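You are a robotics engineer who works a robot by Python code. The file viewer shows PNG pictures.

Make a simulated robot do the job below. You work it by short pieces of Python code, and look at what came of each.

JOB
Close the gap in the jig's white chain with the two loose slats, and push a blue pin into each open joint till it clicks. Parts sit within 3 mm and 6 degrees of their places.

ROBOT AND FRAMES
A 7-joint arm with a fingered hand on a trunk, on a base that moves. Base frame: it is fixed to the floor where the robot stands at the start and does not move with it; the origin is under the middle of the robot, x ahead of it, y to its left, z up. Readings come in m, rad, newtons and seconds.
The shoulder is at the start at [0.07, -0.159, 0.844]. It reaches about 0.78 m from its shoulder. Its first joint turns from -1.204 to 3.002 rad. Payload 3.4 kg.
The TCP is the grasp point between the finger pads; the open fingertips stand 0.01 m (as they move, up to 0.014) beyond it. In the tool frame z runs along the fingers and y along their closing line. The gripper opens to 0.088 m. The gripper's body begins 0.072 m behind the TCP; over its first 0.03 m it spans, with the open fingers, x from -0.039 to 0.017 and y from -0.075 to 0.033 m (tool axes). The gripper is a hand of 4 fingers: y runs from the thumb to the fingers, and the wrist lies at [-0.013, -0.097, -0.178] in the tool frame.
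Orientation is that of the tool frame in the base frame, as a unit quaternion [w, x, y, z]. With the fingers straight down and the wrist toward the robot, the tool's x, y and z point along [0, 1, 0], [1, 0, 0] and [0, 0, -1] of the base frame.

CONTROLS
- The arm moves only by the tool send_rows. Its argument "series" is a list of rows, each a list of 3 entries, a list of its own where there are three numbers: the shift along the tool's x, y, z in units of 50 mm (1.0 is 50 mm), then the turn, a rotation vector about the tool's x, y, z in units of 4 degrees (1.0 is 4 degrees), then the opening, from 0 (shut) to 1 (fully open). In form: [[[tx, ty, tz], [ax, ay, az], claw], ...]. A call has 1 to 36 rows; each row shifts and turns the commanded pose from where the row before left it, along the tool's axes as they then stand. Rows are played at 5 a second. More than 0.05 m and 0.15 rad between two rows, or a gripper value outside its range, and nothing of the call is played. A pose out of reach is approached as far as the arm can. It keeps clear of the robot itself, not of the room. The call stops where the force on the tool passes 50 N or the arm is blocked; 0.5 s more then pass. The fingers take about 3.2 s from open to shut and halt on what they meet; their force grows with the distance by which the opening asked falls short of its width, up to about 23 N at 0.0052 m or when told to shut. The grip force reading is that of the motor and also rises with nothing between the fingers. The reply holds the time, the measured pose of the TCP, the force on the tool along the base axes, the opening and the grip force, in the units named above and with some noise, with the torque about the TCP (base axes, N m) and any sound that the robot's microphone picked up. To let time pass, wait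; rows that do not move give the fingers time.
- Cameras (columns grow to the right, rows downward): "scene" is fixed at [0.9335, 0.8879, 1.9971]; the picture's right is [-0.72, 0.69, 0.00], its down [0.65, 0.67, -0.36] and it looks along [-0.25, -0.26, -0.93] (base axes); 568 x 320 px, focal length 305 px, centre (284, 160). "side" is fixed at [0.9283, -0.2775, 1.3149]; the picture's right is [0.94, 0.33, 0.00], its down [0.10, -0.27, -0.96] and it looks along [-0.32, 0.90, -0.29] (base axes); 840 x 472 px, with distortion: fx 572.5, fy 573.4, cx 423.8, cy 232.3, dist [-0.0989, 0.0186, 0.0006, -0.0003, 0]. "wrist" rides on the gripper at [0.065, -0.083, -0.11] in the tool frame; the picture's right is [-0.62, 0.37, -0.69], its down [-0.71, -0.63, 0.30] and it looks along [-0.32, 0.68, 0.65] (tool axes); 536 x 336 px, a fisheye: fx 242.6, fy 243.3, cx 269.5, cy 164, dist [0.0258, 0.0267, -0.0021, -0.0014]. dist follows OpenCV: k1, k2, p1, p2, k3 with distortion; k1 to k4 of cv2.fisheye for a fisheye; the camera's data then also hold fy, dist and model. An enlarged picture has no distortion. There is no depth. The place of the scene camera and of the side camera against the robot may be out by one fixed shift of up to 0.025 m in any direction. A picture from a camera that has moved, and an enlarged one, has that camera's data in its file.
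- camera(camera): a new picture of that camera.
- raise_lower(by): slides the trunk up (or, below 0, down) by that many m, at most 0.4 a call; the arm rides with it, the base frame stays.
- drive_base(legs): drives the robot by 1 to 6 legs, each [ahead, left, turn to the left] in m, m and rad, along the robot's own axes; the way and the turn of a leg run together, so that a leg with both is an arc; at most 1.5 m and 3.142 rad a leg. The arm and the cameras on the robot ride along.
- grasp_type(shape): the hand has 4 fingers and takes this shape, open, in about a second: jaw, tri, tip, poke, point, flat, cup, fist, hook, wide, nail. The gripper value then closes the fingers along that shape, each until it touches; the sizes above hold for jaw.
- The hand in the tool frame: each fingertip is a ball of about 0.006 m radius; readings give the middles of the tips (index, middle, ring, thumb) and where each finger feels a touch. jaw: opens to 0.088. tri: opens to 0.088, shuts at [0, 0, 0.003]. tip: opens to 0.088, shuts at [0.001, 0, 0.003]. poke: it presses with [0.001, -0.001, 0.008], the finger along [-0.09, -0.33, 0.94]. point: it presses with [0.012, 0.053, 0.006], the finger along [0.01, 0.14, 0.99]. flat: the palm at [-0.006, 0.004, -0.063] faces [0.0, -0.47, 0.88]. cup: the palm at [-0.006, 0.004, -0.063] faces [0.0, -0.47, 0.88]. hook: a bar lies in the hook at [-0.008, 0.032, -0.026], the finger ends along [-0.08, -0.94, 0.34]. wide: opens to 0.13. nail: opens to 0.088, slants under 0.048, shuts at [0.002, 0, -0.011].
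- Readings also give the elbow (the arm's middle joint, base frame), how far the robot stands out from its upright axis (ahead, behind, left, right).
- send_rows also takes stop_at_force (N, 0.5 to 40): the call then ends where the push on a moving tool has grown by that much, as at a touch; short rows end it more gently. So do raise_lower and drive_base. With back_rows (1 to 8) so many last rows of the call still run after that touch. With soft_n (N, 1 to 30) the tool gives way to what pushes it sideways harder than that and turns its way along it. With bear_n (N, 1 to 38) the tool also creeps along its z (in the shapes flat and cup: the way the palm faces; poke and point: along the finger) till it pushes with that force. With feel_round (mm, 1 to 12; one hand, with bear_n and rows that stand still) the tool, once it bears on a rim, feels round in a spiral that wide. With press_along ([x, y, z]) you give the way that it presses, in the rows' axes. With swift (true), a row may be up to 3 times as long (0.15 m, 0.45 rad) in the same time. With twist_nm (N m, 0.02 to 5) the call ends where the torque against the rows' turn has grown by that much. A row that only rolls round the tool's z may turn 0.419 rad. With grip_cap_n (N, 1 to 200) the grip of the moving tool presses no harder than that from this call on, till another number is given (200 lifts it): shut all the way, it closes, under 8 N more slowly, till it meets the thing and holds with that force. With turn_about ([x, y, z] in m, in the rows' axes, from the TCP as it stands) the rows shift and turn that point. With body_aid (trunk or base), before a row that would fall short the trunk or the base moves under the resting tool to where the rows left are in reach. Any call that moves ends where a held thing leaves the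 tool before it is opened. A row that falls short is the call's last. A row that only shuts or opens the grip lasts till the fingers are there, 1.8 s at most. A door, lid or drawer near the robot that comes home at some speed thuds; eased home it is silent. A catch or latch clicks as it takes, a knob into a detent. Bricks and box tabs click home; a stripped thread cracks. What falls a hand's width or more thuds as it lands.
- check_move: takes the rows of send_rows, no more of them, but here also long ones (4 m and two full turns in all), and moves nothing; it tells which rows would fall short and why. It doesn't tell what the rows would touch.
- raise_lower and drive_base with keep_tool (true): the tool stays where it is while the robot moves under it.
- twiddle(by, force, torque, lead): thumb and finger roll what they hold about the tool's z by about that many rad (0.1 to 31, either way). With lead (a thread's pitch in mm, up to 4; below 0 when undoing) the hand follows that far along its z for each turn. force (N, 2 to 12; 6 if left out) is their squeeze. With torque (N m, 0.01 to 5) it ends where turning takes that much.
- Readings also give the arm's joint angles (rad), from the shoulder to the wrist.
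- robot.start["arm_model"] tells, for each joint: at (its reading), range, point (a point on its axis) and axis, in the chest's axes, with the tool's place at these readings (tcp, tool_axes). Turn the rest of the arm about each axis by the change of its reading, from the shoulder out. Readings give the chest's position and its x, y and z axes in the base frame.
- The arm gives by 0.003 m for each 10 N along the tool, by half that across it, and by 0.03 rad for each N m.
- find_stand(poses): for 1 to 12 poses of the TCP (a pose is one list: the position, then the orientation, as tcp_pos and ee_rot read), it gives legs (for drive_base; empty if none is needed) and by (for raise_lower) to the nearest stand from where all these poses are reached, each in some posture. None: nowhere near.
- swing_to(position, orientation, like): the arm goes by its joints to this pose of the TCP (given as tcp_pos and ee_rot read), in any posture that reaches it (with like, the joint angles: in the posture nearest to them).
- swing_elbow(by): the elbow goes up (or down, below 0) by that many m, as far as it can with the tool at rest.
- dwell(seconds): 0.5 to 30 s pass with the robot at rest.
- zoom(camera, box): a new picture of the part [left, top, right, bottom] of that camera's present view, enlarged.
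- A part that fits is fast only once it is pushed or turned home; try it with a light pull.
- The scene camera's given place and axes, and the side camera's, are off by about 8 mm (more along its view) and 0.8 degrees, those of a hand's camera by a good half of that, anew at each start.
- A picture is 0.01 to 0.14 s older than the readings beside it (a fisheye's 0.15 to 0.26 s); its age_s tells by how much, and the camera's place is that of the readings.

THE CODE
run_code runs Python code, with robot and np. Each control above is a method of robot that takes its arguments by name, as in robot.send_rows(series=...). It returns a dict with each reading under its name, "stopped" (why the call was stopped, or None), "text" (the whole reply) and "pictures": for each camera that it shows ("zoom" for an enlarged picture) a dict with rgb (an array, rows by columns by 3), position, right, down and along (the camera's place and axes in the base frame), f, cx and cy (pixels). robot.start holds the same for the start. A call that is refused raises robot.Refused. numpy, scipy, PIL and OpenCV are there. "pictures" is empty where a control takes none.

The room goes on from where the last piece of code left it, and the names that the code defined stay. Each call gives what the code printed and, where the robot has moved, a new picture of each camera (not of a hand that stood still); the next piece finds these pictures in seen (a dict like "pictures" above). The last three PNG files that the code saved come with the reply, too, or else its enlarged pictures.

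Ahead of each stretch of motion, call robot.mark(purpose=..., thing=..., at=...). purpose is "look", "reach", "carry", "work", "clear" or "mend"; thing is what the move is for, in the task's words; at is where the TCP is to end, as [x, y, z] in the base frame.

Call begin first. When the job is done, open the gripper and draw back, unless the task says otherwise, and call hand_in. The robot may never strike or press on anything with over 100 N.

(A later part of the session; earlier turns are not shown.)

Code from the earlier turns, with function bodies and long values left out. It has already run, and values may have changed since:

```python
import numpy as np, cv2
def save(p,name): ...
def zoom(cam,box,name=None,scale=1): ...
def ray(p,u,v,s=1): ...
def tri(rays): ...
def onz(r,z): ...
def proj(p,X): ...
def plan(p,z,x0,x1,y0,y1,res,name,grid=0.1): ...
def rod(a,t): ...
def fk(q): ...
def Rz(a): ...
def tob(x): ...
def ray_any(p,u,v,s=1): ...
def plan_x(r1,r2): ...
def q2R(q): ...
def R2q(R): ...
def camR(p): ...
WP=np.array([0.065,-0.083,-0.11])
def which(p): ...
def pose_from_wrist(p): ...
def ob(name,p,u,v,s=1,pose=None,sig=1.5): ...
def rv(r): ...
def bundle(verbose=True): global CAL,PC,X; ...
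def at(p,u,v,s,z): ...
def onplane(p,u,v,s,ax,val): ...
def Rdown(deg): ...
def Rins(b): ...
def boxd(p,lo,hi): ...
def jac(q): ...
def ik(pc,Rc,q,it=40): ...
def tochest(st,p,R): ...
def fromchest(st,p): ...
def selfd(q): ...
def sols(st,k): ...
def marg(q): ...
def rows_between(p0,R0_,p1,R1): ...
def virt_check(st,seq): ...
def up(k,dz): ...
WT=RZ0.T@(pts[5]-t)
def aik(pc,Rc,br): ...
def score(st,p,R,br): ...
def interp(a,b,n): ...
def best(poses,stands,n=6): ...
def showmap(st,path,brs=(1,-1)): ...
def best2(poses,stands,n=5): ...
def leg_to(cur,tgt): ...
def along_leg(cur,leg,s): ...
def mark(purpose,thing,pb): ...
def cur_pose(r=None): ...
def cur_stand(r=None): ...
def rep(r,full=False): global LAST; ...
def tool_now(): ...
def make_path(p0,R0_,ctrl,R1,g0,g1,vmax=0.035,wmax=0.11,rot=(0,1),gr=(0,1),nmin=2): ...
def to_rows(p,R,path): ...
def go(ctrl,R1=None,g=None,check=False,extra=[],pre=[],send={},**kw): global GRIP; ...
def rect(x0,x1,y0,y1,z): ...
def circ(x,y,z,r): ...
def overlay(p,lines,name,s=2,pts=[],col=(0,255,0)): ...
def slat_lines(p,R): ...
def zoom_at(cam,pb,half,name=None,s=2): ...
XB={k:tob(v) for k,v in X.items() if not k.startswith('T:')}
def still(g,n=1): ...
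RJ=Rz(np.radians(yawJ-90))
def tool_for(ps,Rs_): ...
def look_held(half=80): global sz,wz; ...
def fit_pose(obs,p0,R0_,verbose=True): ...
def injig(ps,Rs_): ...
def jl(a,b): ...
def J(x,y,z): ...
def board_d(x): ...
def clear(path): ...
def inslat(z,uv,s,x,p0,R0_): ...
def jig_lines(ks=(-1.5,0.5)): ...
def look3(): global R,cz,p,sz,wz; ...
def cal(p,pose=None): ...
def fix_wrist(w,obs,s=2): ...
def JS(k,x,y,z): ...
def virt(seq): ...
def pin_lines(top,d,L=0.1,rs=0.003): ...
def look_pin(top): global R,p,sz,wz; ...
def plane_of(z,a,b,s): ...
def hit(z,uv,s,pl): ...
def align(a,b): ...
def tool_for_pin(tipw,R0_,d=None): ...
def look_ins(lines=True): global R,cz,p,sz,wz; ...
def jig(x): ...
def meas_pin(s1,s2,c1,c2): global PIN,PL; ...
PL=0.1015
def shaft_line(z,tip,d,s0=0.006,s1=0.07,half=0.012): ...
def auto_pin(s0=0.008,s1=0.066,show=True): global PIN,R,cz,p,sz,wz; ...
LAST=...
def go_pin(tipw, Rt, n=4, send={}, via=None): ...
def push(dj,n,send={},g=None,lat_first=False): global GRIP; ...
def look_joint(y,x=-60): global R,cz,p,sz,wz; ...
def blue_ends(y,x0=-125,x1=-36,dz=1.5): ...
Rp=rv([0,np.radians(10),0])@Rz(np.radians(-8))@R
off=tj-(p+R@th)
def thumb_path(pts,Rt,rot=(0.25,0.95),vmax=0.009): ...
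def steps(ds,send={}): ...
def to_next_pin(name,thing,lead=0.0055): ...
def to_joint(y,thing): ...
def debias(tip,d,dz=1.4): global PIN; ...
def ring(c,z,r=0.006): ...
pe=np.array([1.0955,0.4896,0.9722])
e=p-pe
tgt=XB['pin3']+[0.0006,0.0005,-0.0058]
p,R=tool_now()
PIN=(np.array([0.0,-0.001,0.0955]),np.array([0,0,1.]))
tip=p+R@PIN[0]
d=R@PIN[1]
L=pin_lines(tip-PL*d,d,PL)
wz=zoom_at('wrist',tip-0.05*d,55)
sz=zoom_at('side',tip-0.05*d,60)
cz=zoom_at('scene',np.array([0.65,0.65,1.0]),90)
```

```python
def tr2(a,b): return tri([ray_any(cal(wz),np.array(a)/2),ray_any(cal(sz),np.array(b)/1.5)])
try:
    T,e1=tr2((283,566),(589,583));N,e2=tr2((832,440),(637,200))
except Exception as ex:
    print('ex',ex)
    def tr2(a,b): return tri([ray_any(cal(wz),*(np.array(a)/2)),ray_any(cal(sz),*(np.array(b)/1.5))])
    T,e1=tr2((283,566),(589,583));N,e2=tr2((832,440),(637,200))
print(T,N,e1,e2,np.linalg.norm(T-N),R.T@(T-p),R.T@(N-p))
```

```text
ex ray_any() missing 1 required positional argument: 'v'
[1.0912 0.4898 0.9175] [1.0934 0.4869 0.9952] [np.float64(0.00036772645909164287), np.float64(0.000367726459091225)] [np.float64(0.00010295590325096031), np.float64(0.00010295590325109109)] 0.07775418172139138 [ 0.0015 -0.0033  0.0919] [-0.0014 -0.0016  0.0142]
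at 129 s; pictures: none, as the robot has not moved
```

```python
dd=R.T@(T-N);dd/=np.linalg.norm(dd)
# when laid level the pin droops a little (pin 2 did): allow half of that
PIN=(np.array([0.0025,-0.002,0.0935]),(dd+[0.015,0.015,0])/np.linalg.norm(dd+[0.015,0.015,0]));print(PIN)
p,R=tool_now();tgt,Rt=tool_for_pin(J(-53,38.1,12),Rins(36))
ctrl=[p+[-0.04,-0.005,0.033],[0.81,tgt[1]-0.06,1.045],[tgt[0],tgt[1]-0.008,0.99],tgt]
path=make_path(p,R,ctrl,Rt,0,0,rot=(0.03,0.85),wmax=0.13,vmax=0.03)
H=[np.array([x,y,z]) for x in(-0.039,0.02) for y,z in((0.033,-0.072),(0.033,-0.102),(0.05,-0.04),(-0.075,-0.102))]
print(tgt,Rt[:,2],len(path))
print('tip over jig',np.round([boxd(a+RR@PIN[0],[0.87,0.37,0.85],[0.955,0.71,0.947]) for a,RR,g in path],3))
print('tip',np.array([jig(a+RR@PIN[0]) for a,RR,g in path]).round(0)[-8:].tolist())
print('shelf hand',np.round([min(boxd(a+RR@o,[-1,0.65,0],[0.65,1.2,2]) for o in H) for a,RR,g in path],3))
print('shelf wrist',np.round([min(boxd(a+RR@o,[-1,0.65,0],[0.65,1.2,2]) for o in (WT,WP)) for a,RR,g in path],3))
print(robot.check_move(series=to_rows(p,R,path))['text'].split('\n')[0])
```

```text
(array([ 0.0025, -0.002 ,  0.0935]), array([ 0.0521, -0.0071,  0.9986]))
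[0.7482 0.5802 0.913 ] [0.9988 0.0313 0.0379] 26
tip over jig [0.13  0.113 0.088 0.07  0.057 0.047 0.039 0.034 0.031 0.031 0.033 0.038 0.043 0.049 0.055 0.061 0.066 0.07  0.073 0.073 0.068 0.052 0.034 0.027 0.028 0.028]
tip [[7.0, -33.0, 116.0], [-7.0, -20.0, 117.0], [-24.0, -1.0, 111.0], [-38.0, 18.0, 94.0], [-47.0, 28.0, 69.0], [-52.0, 34.0, 41.0], [-53.0, 37.0, 22.0], [-53.0, 38.0, 12.0]]
shelf hand [0.39  0.374 0.344 0.316 0.293 0.274 0.257 0.242 0.229 0.218 0.209 0.202 0.187 0.168 0.151 0.135 0.121 0.109 0.093 0.075 0.057 0.043 0.033 0.027 0.024 0.023]
shelf wrist [0.365 0.347 0.314 0.282 0.256 0.234 0.216 0.2   0.188 0.179 0.173 0.17  0.164 0.16  0.158 0.159 0.162 0.166 0.17  0.172 0.171 0.164 0.156 0.15  0.147 0.146]
every row is in reach
at 129 s; pictures: scene, wrist, side
```

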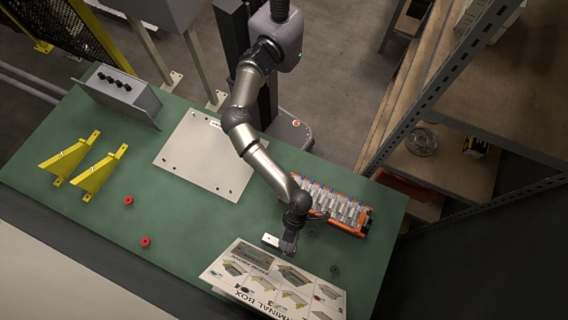

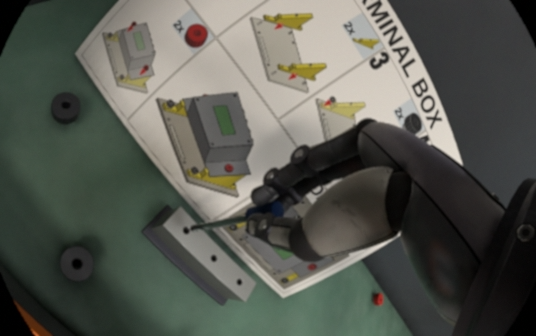

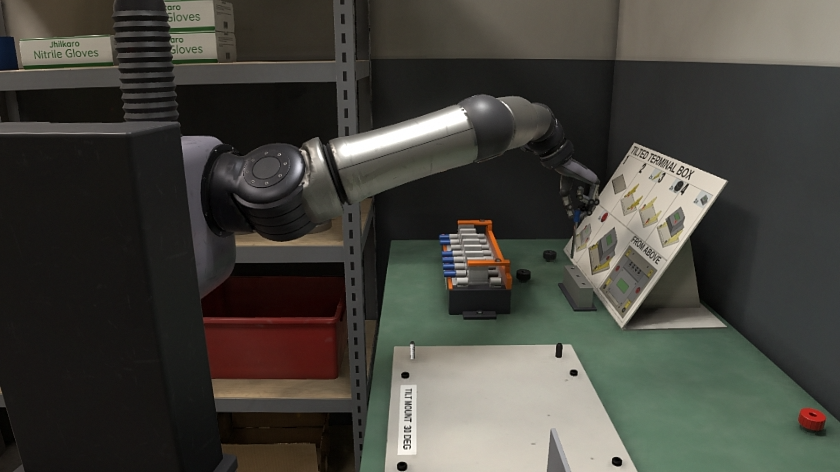

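```python
p,R=tool_now();tgt,Rt=tool_for_pin(J(-53,38.1,13),Rins(36))
ctrl=[p+[-0.04,-0.005,0.033],[0.81,tgt[1]-0.06,1.045],[tgt[0],tgt[1]-0.008,0.99],tgt]
mark('carry','third blue pin',tgt)
go(ctrl,Rt,rot=(0.03,0.85),wmax=0.13,vmax=0.03)
tip,d=auto_pin()
```

```text
t 134.5 stopped None p [0.7462 0.5811 0.9147] F [ 0.1  0.4 -0.4] T [-0.    0.02  0.02] w 0.0039 g 4.0
  y [-0.0084  0.8088 -0.5881] z [0.9989 0.0343 0.0329] q [1.95, 0.199, 0.506, 1.796, 0.869, 1.513, -2.635] elb [0.69 0.39 1.21] st [ 0.432  0.097 79.137  1.137]
  tips [[0.007, 0.0056, 0.0037], [-0.0077, 0.0085, 0.0041], [-0.0202, -0.0054, -0.0528], [0.0004, -0.011, 0.0022]] {'touch': [[0.0043, 0.0028, 0.0034], [-0.0042, 0.0037, 0.0034], None, [-0.0005, -0.0074, 0.0025]], "joints allow a turn about the tool's z of": [1.92, -0.349]}
  rows 26 now [0.7462 0.5805 0.9127] err mm [-2.   0.2 -1.3] deg [-0.04  0.2   0.27]
neck [-134.08   38.91   13.56] tip [-55.25  39.    10.36] yaw,pitch [ 0.06 -2.32] tool [ 3.2 -1.2 93.2] ages 0.03 0.046
at 134 s; pictures: scene, wrist, side, z1.png, z2.png, z3.png
```

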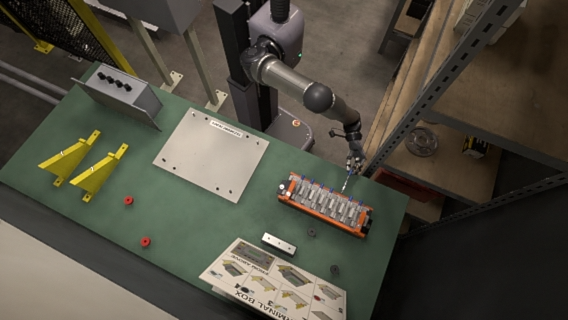

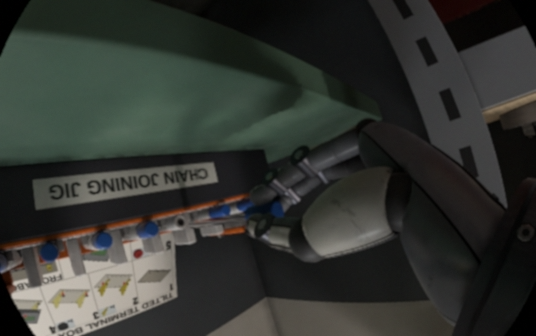

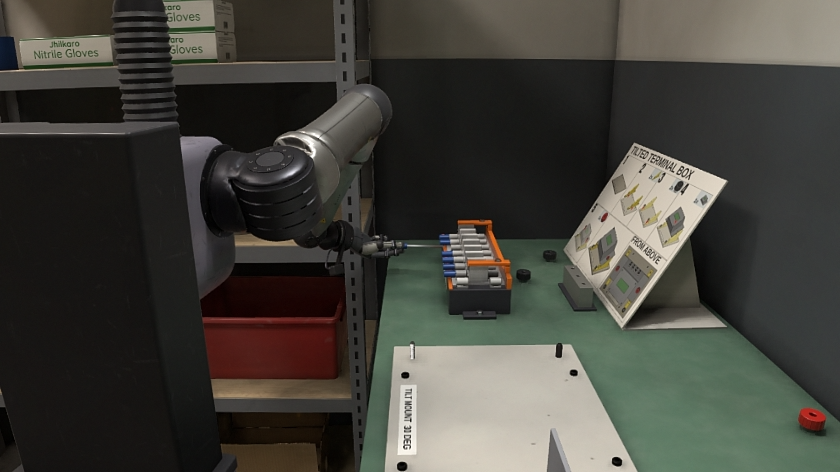

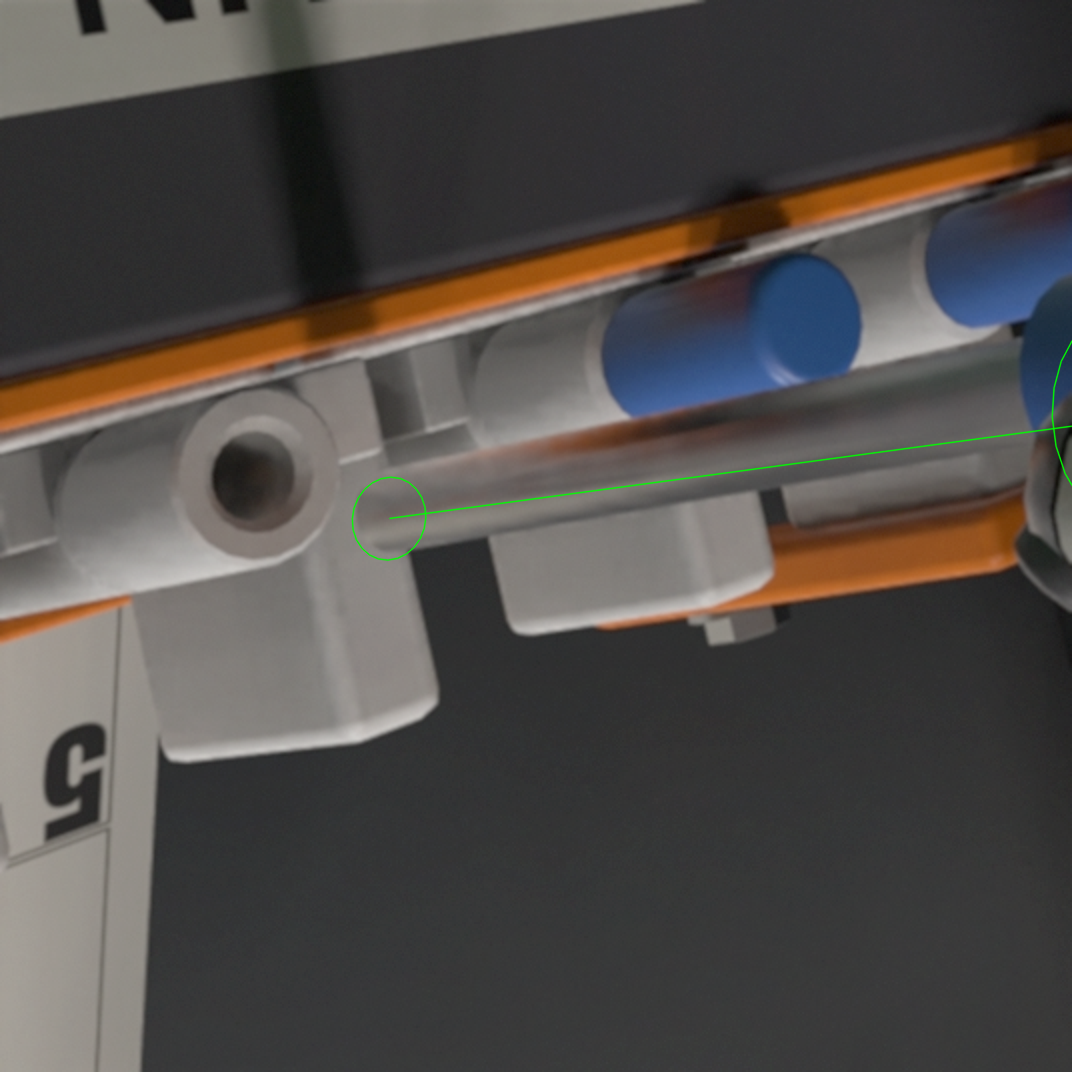

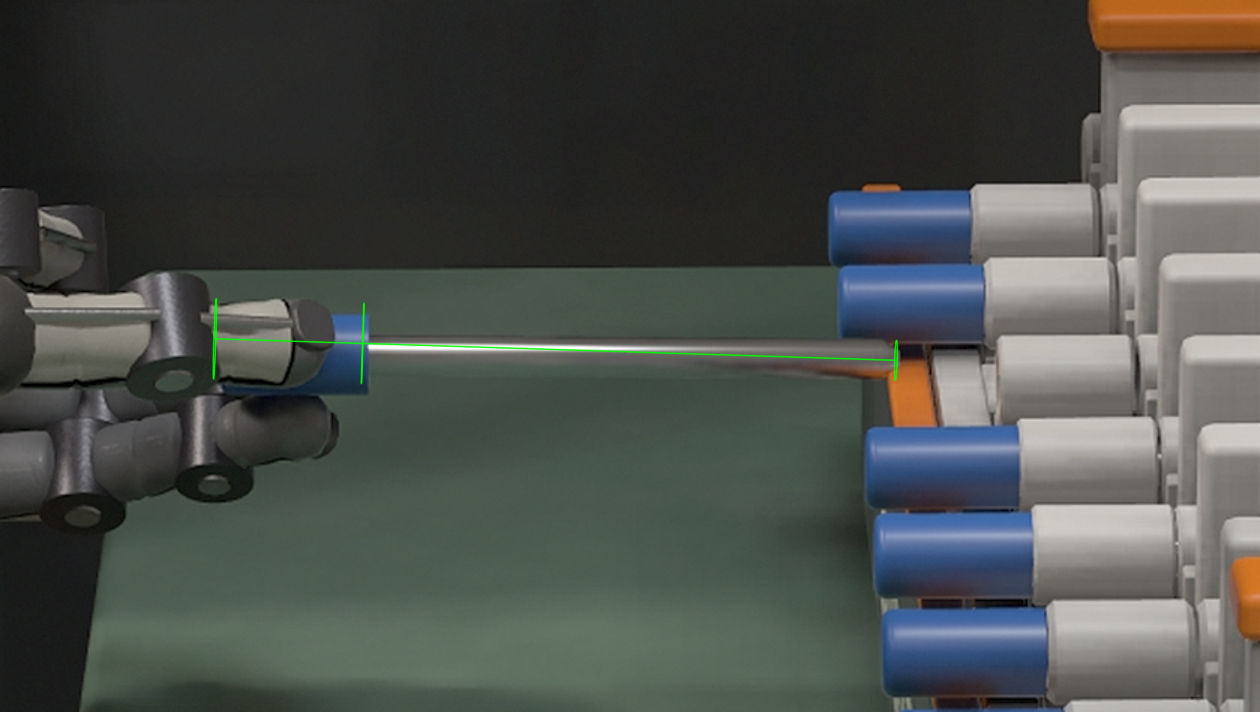

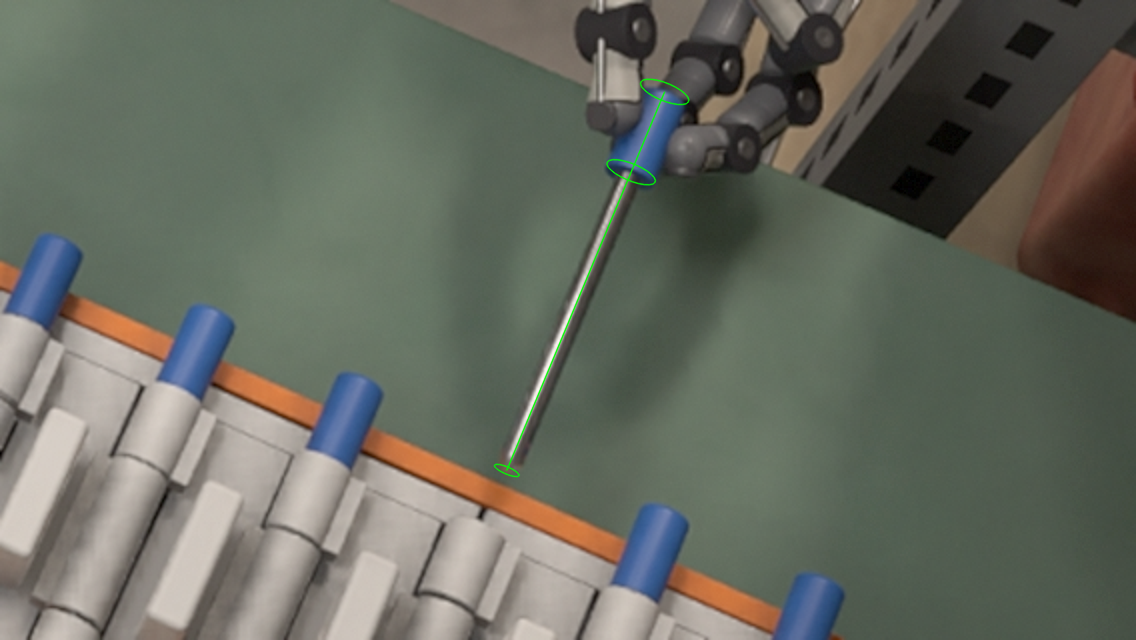

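```python
debias(tip,d,1.8)
tg,Rt=tool_for_pin(J(-43.5,38.0,7.4),R)
mark('carry','third blue pin',tg)
go_pin(J(-43.5,38.0,7.4),Rt,3)
tip,d=auto_pin(s0=0.02,show=False)
look_joint(38.1)
```

```text
t 135.4 stopped None p [0.7589 0.5786 0.9098] F [ 0.4  0.2 -1. ] T [ 0.    0.03 -0.02] w 0.0039 g 4.0
  y [-0.0011  0.8085 -0.5884] z [0.9981 0.0368 0.0488] q [1.939, 0.209, 0.475, 1.791, 0.845, 1.501, -2.627] elb [0.7  0.39 1.21] st [ 0.432  0.097 79.137  1.136]
  tips [[0.007, 0.0056, 0.0037], [-0.0077, 0.0085, 0.0041], [-0.0202, -0.0054, -0.0528], [0.0004, -0.011, 0.0022]] {'touch': [[0.0041, 0.0018, 0.0028], [-0.0055, 0.0051, 0.0031], None, [-0.0012, -0.0069, 0.0035]], "joints allow a turn about the tool's z of": [2.094, -0.349]}
neck [-121.78   37.6     8.49] tip [-42.89  37.57   6.82] yaw,pitch [-0.02 -1.21] tool [ 3.3 -0.6 92.3] ages 0.047 0.03
at 135 s; pictures: scene, wrist, side, z1.png, z2.png, z3.png
```

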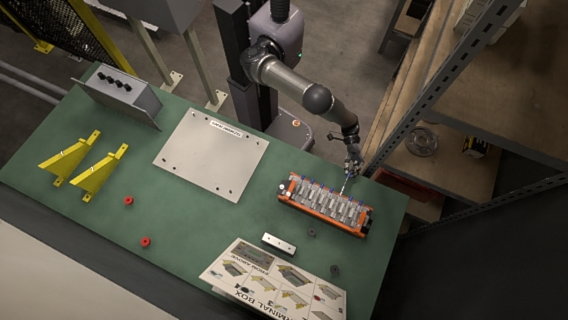

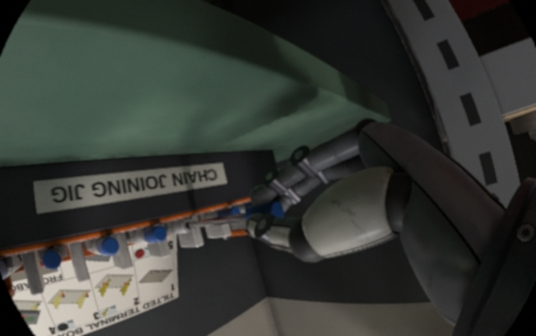

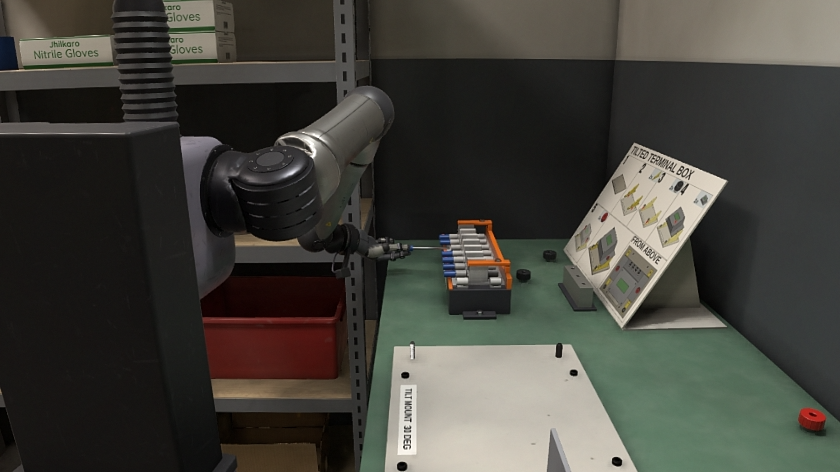

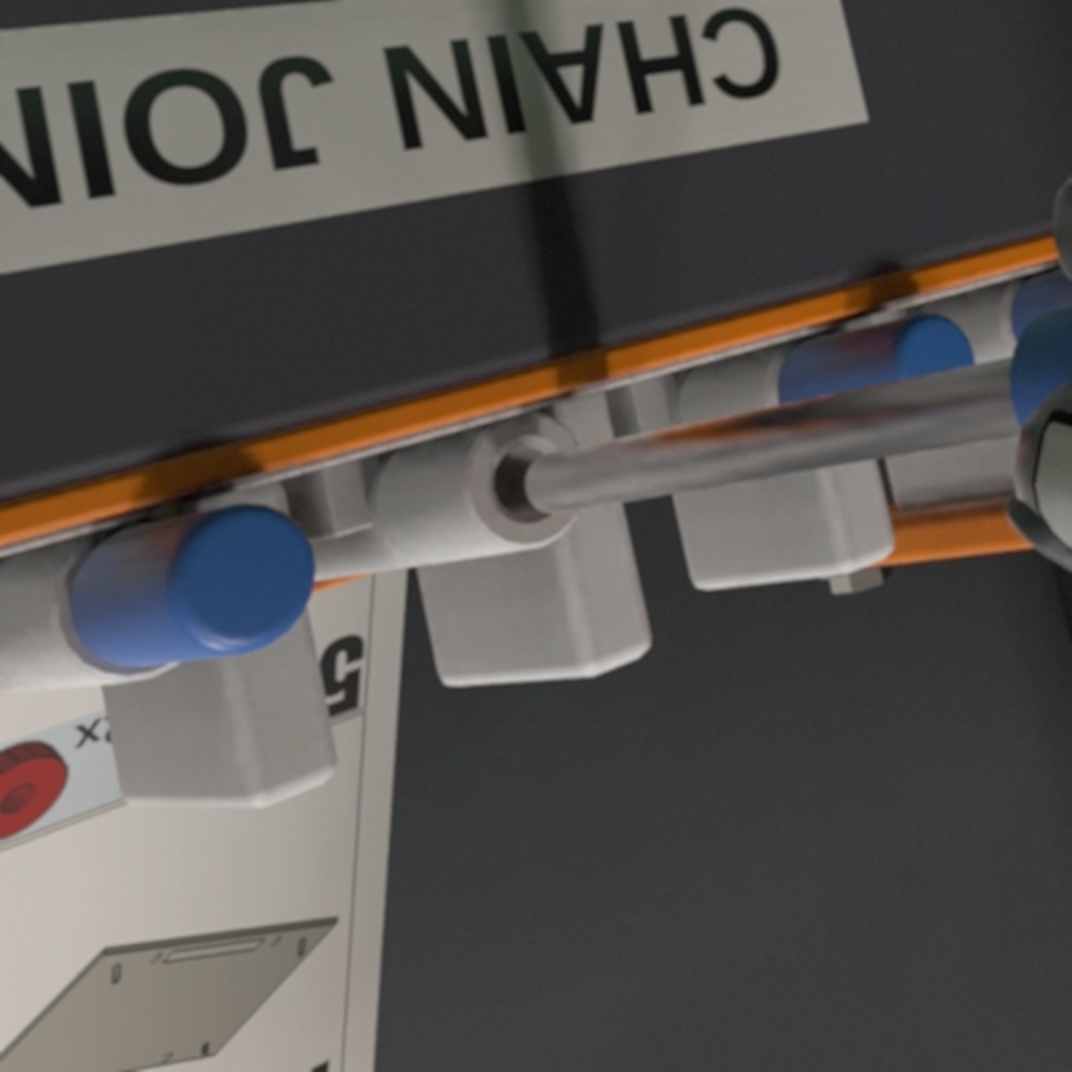

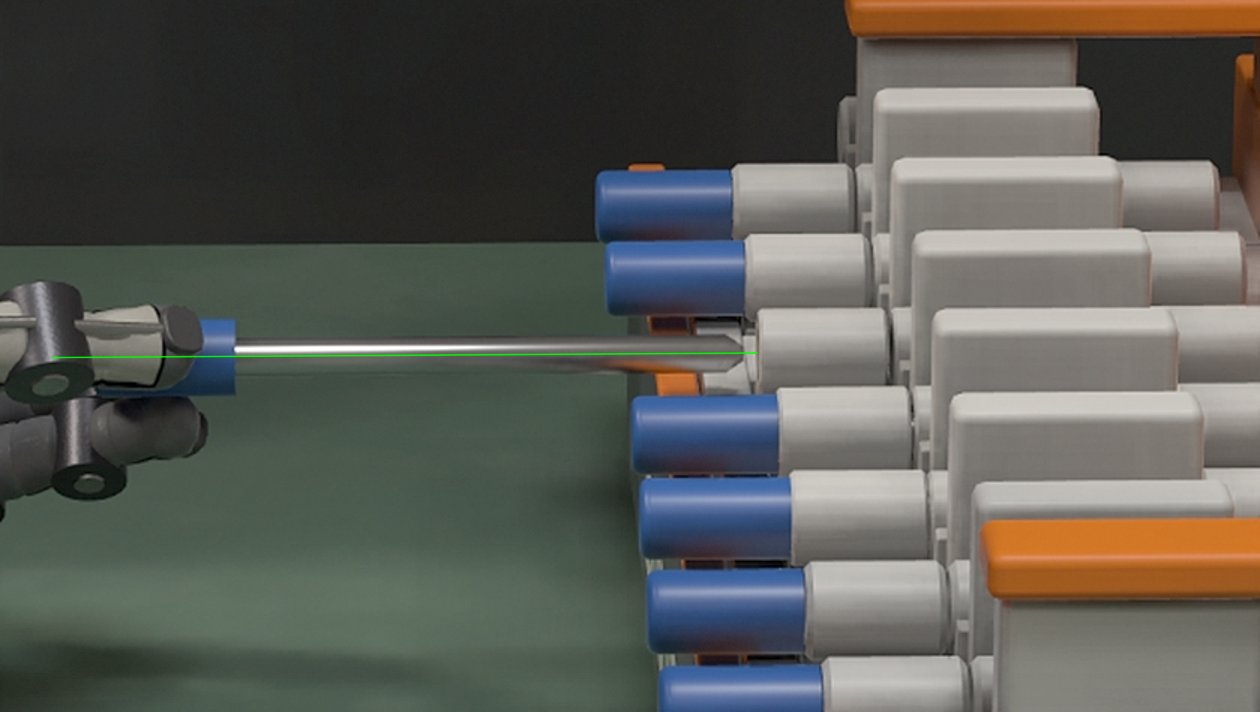

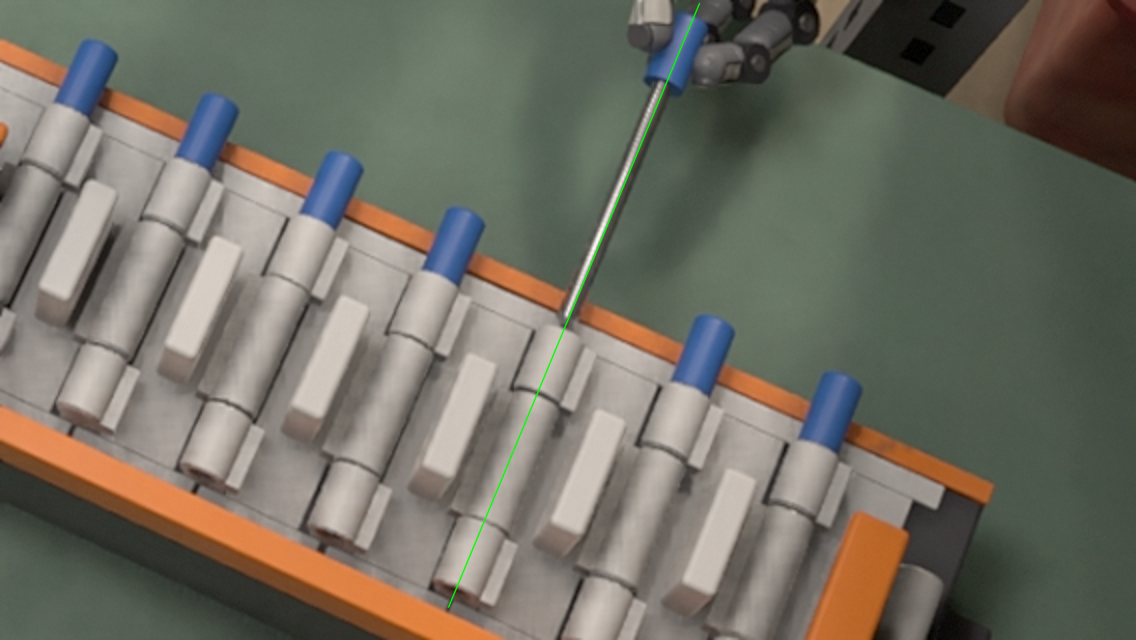

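```python
p,R=tool_now()
mark('work','third blue pin',p+RJ@np.array([0.061,0.0003,0.0002]))
r=steps([[2,0.3,0.2],[3,0,0]]+[[3.5,0,0]]*16,dict(stop_at_force=5))
look_joint(38.1)
print(blue_ends(38.1,x0=-140),jig(p))
```

```text
t 139.1 stopped stopped in row 16: the force on the tool changed by as much as was asked; the commanded pose now lies on the row's line, as far along as the tool got p [0.8024 0.5798 0.911 ] F [-1.4  0.5 -0.8] T [ 0.03 -0.01 -0.01] w 0.0047 g 5.8
  y [ 0.0002  0.8077 -0.5895] z [0.9982 0.0354 0.0489] q [1.963, 0.293, 0.405, 1.789, 0.768, 1.426, -2.635] elb [0.72 0.38 1.22] st [ 0.432  0.097 79.023  1.138]
  tips [[0.007, 0.0056, 0.0037], [-0.007, 0.0075, 0.0034], [-0.0213, -0.003, -0.0554], [0.0017, -0.0116, 0.0027]] {'touch': [[0.0041, 0.0033, 0.0024], [-0.0052, 0.0043, 0.0025], None, [-0.0002, -0.0059, 0.0027]], "joints allow a turn about the tool's z of": [2.618, -0.349], 'stopped in row 16': "the force on the tool changed by as much as was asked; the commanded pose now lies on the row's line, as far along as the tool got"}
(np.float64(-82.6), np.float64(-78.6)) [-93.2615  38.143    5.9493]
at 139 s; pictures: scene, wrist, side, z1.png, z2.png, z3.png
```

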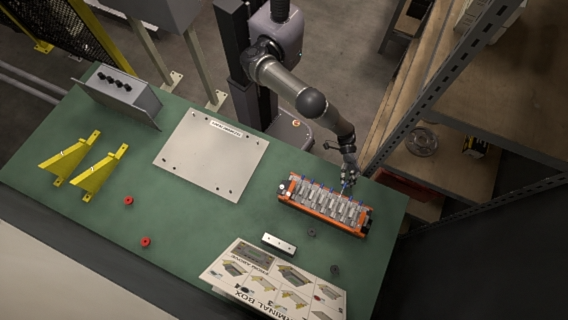

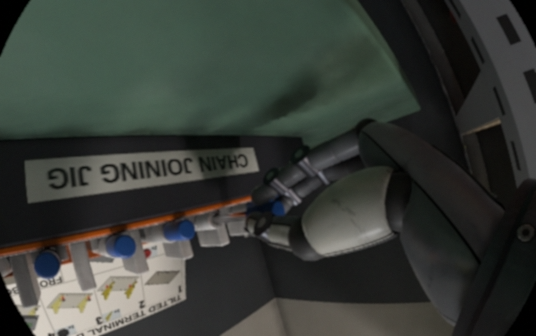

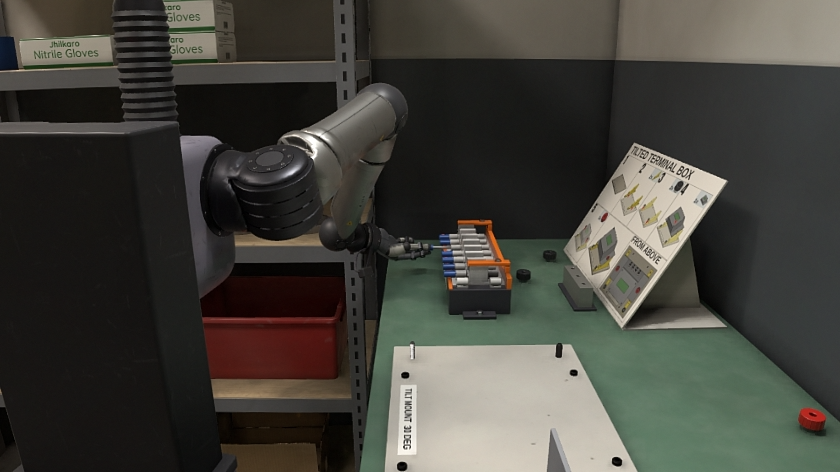

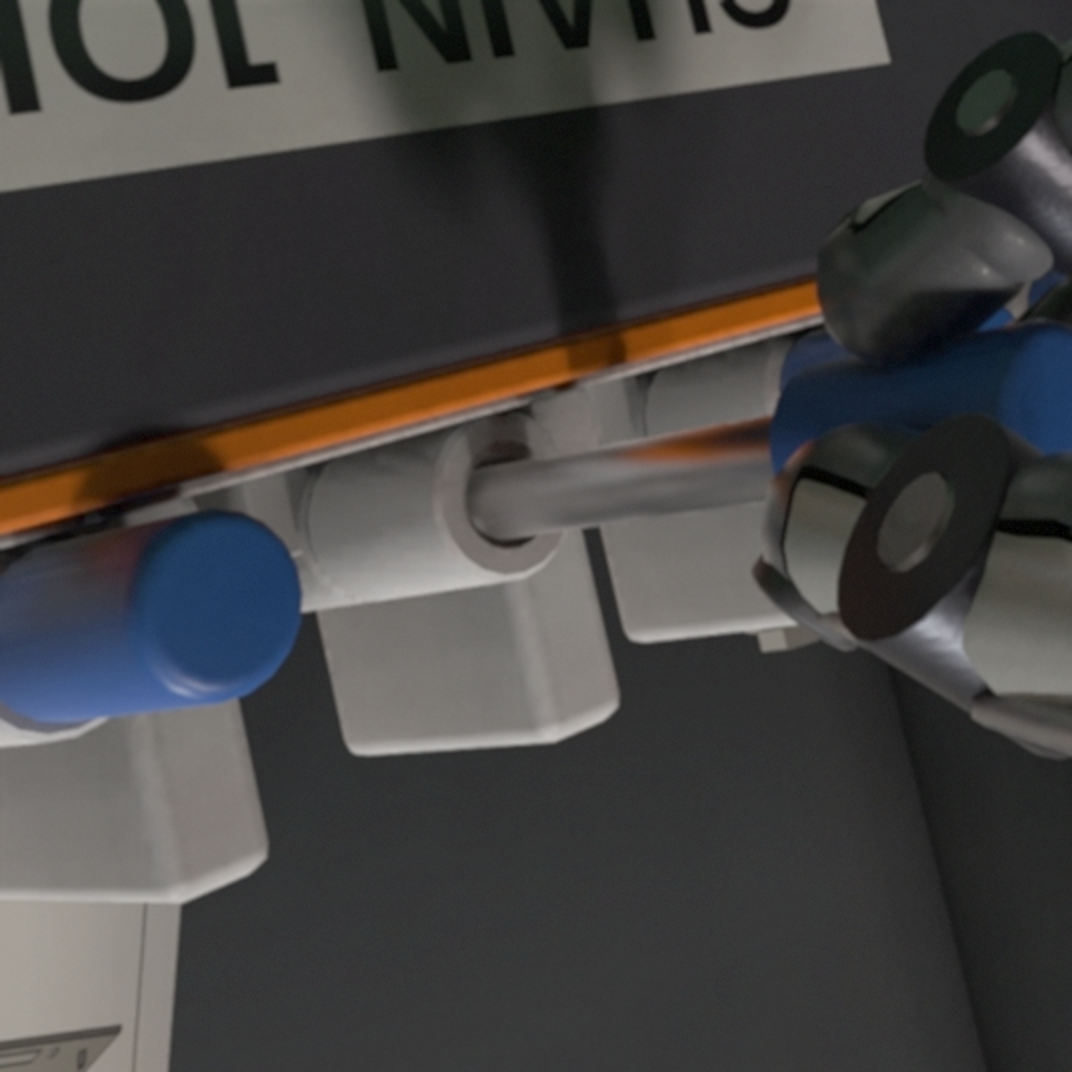

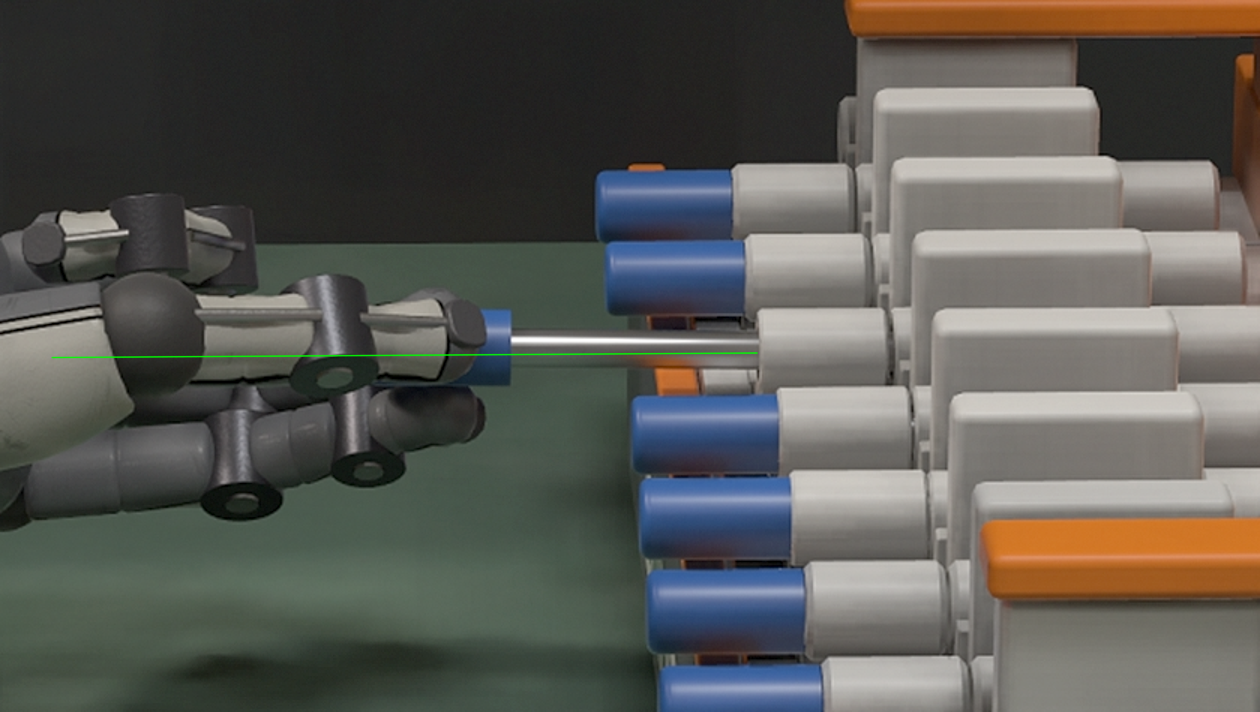

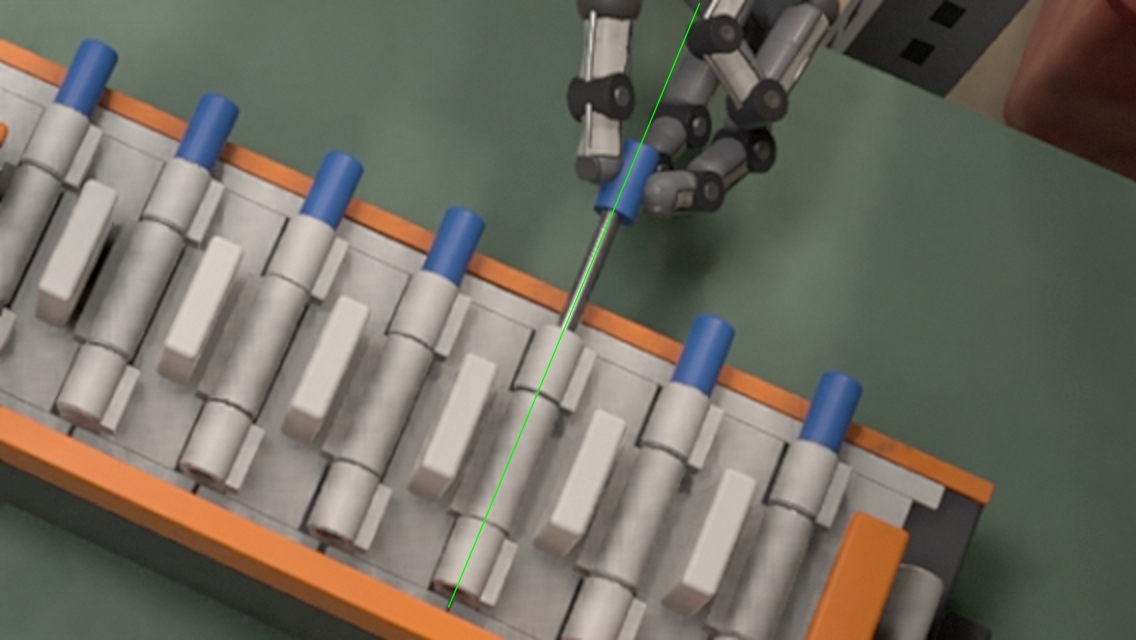

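```python
p,R=tool_now()
mark('work','third blue pin',p)
rep(robot.send_rows(series=still(0.25,1)));GRIP=0.25
look_joint(38.1)
be=blue_ends(38.1,x0=-140);print(be,jig(p))
th=np.array(LAST['fingertips'][3]);t0=p+R@th;print(jig(t0),th, off)
for z,s in((sz,1.5),(cz,2)):
    print(proj(cal(z),np.array([t0,t0+off]))*s)
xend=be[1]-22.2
rows,path=thumb_path([t0+RJ@np.array([-0.022,0,0]),J(xend-13,38.3,7.3)-off,J(xend-9.5,38.3,7.3)-off],Rp)
print(len(rows));print(np.array([jig(a+off) for a,RR,g in path]).round(1))
print('shelf hand',np.round([min(boxd(a+RR@(o-th),[-1,0.65,0],[0.65,1.2,2]) for o in H) for a,RR,g in path],3))
print(robot.check_move(series=rows)['text'].split('\n')[0])
```

```text
t 140.2 stopped None p [0.8025 0.58   0.9111] F [ 0.1 -0.3 -0.4] T [ 0.02 -0.02 -0.01] w 0.021 g 0.3
  y [ 0.0011  0.8075 -0.5899] z [0.998  0.0363 0.0515] q [1.965, 0.293, 0.403, 1.789, 0.768, 1.426, -2.635] elb [0.72 0.38 1.22] st [ 0.432  0.097 79.137  1.138]
  tips [[0.0065, 0.0164, 0.0031], [-0.0071, 0.0167, 0.0027], [-0.0207, -0.0061, -0.0483], [0.001, -0.0179, 0.0027]] {'mean force': [-0.31, -0.56, -0.42], "joints allow a turn about the tool's z of": [2.618, -0.349]}
(np.float64(-83.9), np.float64(-78.8)) [-93.1085  38.3595   6.0744]
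[-90.295  23.431  15.97 ] [ 0.001  -0.0179  0.0027] [0.     0.0011 0.0014]
[[436.7656 331.5877]
 [436.5835 320.9114]]
[[583.6105 150.7573]
 [588.1649 150.964 ]]
7
[[ -93.    24.6   17.3]
 [ -98.5   24.8   17.1]
 [-106.3   26.1   16.2]
 [-111.4   28.4   14.5]
 [-113.3   32.9   11.3]
 [-112.6   37.1    8.1]
 [-110.5   38.3    7.3]]
shelf hand [0.05  0.046 0.038 0.033 0.03  0.03  0.032]
every row is in reach
at 140 s; pictures: scene, wrist, side, z1.png, z2.png, z3.png
```

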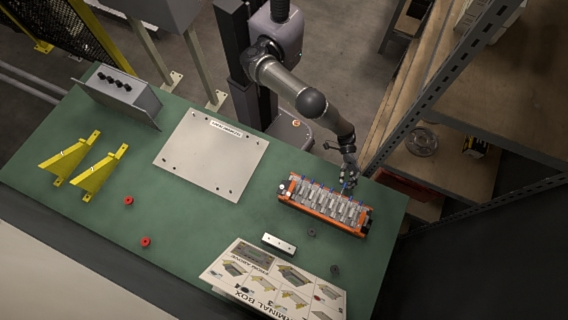

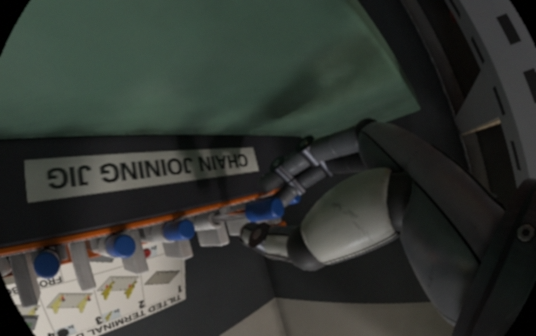

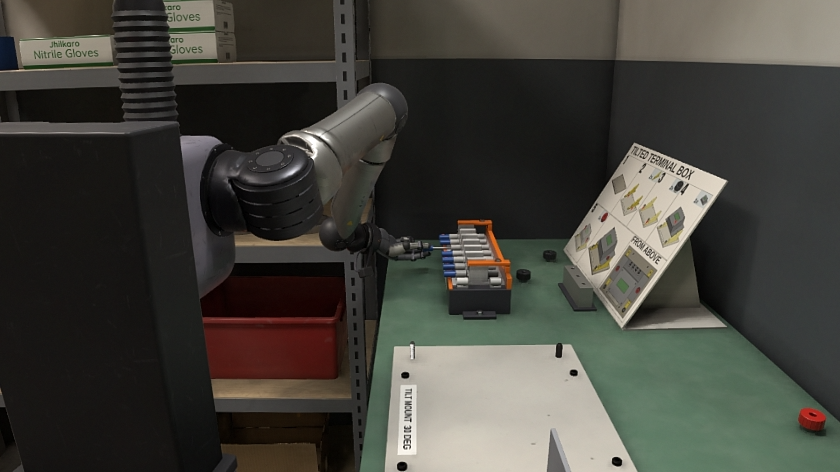

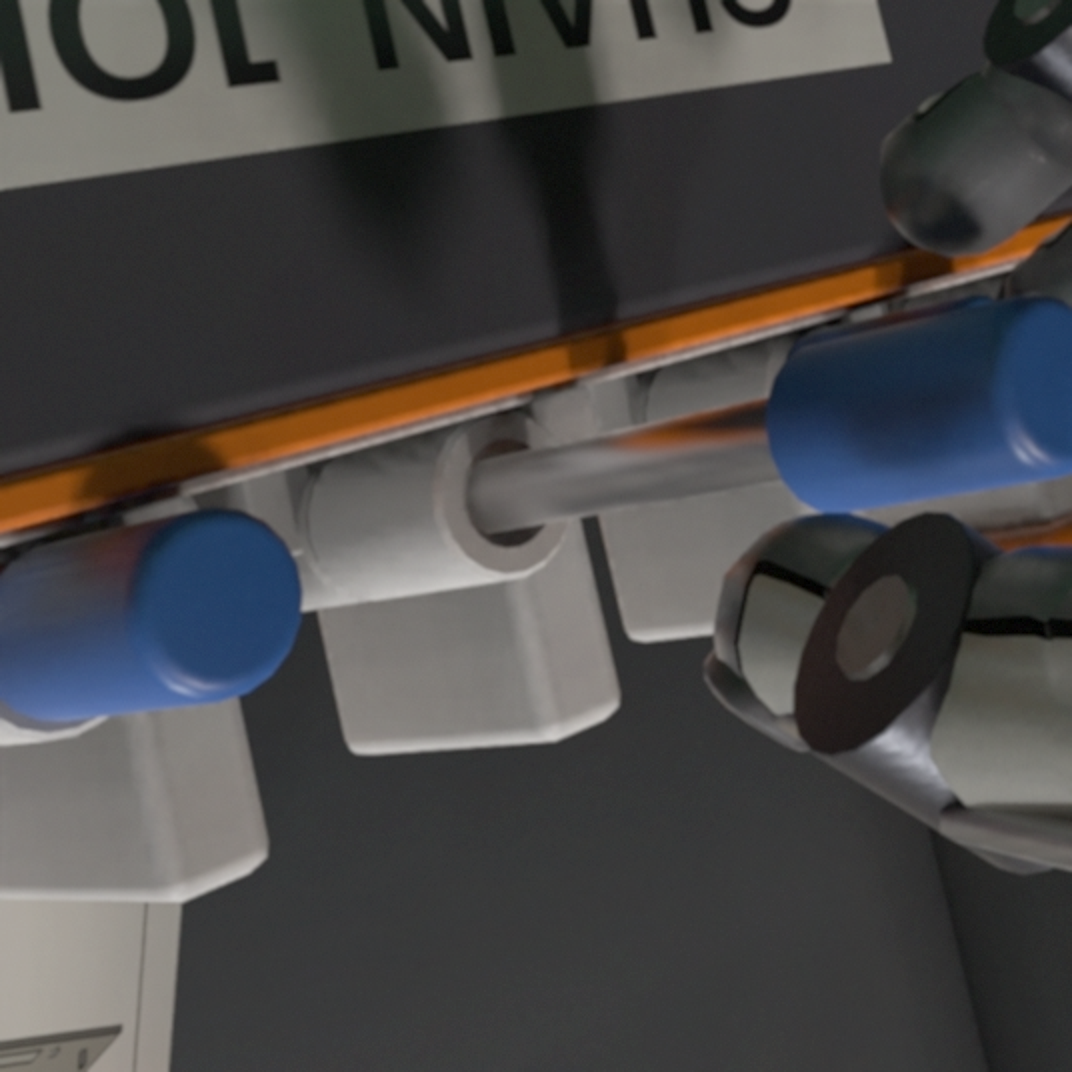

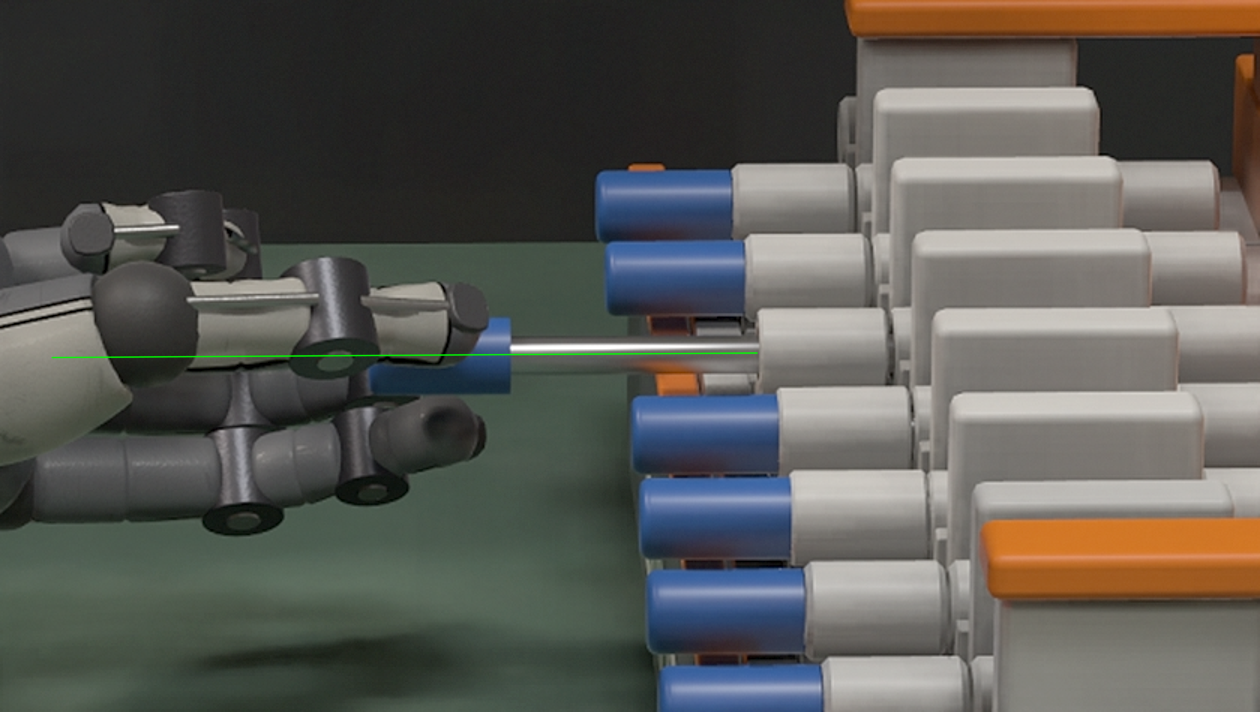

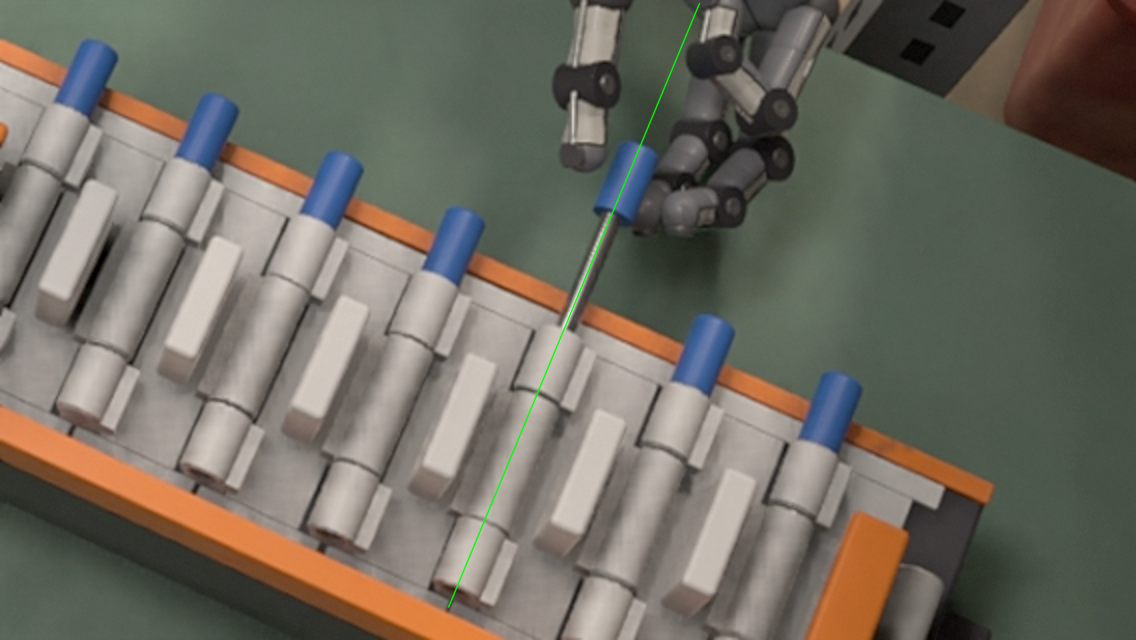

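```python
mark('reach','third blue pin',path[-1][0]-Rp@th)
rep(robot.send_rows(series=rows))
look_joint(38.1)
print(blue_ends(38.1,x0=-140),jig(p+R@th+off))
```

```text
t 142.1 stopped None p [0.78   0.5936 0.9019] F [ 0.7 -0.3  0. ] T [ 0.01 -0.03  0.02] w 0.0215 g 0.0
  y [-0.0672  0.8015 -0.5942] z [ 0.9914 -0.0135 -0.1303] q [1.969, 0.316, 0.501, 1.73, 0.89, 1.323, -2.681] elb [0.72 0.38 1.22] st [ 0.432  0.097 79.137  1.138]
  tips [[0.0065, 0.0164, 0.0031], [-0.0071, 0.0167, 0.0027], [-0.0214, -0.0059, -0.0461], [-0.0003, -0.017, 0.0032]] {"joints allow a turn about the tool's z of": [2.618, -0.175]}
(np.float64(-100.8), np.float64(-78.8)) [-110.6136   36.3496    7.5753]
at 142 s; pictures: scene, wrist, side, z1.png, z2.png, z3.png
```

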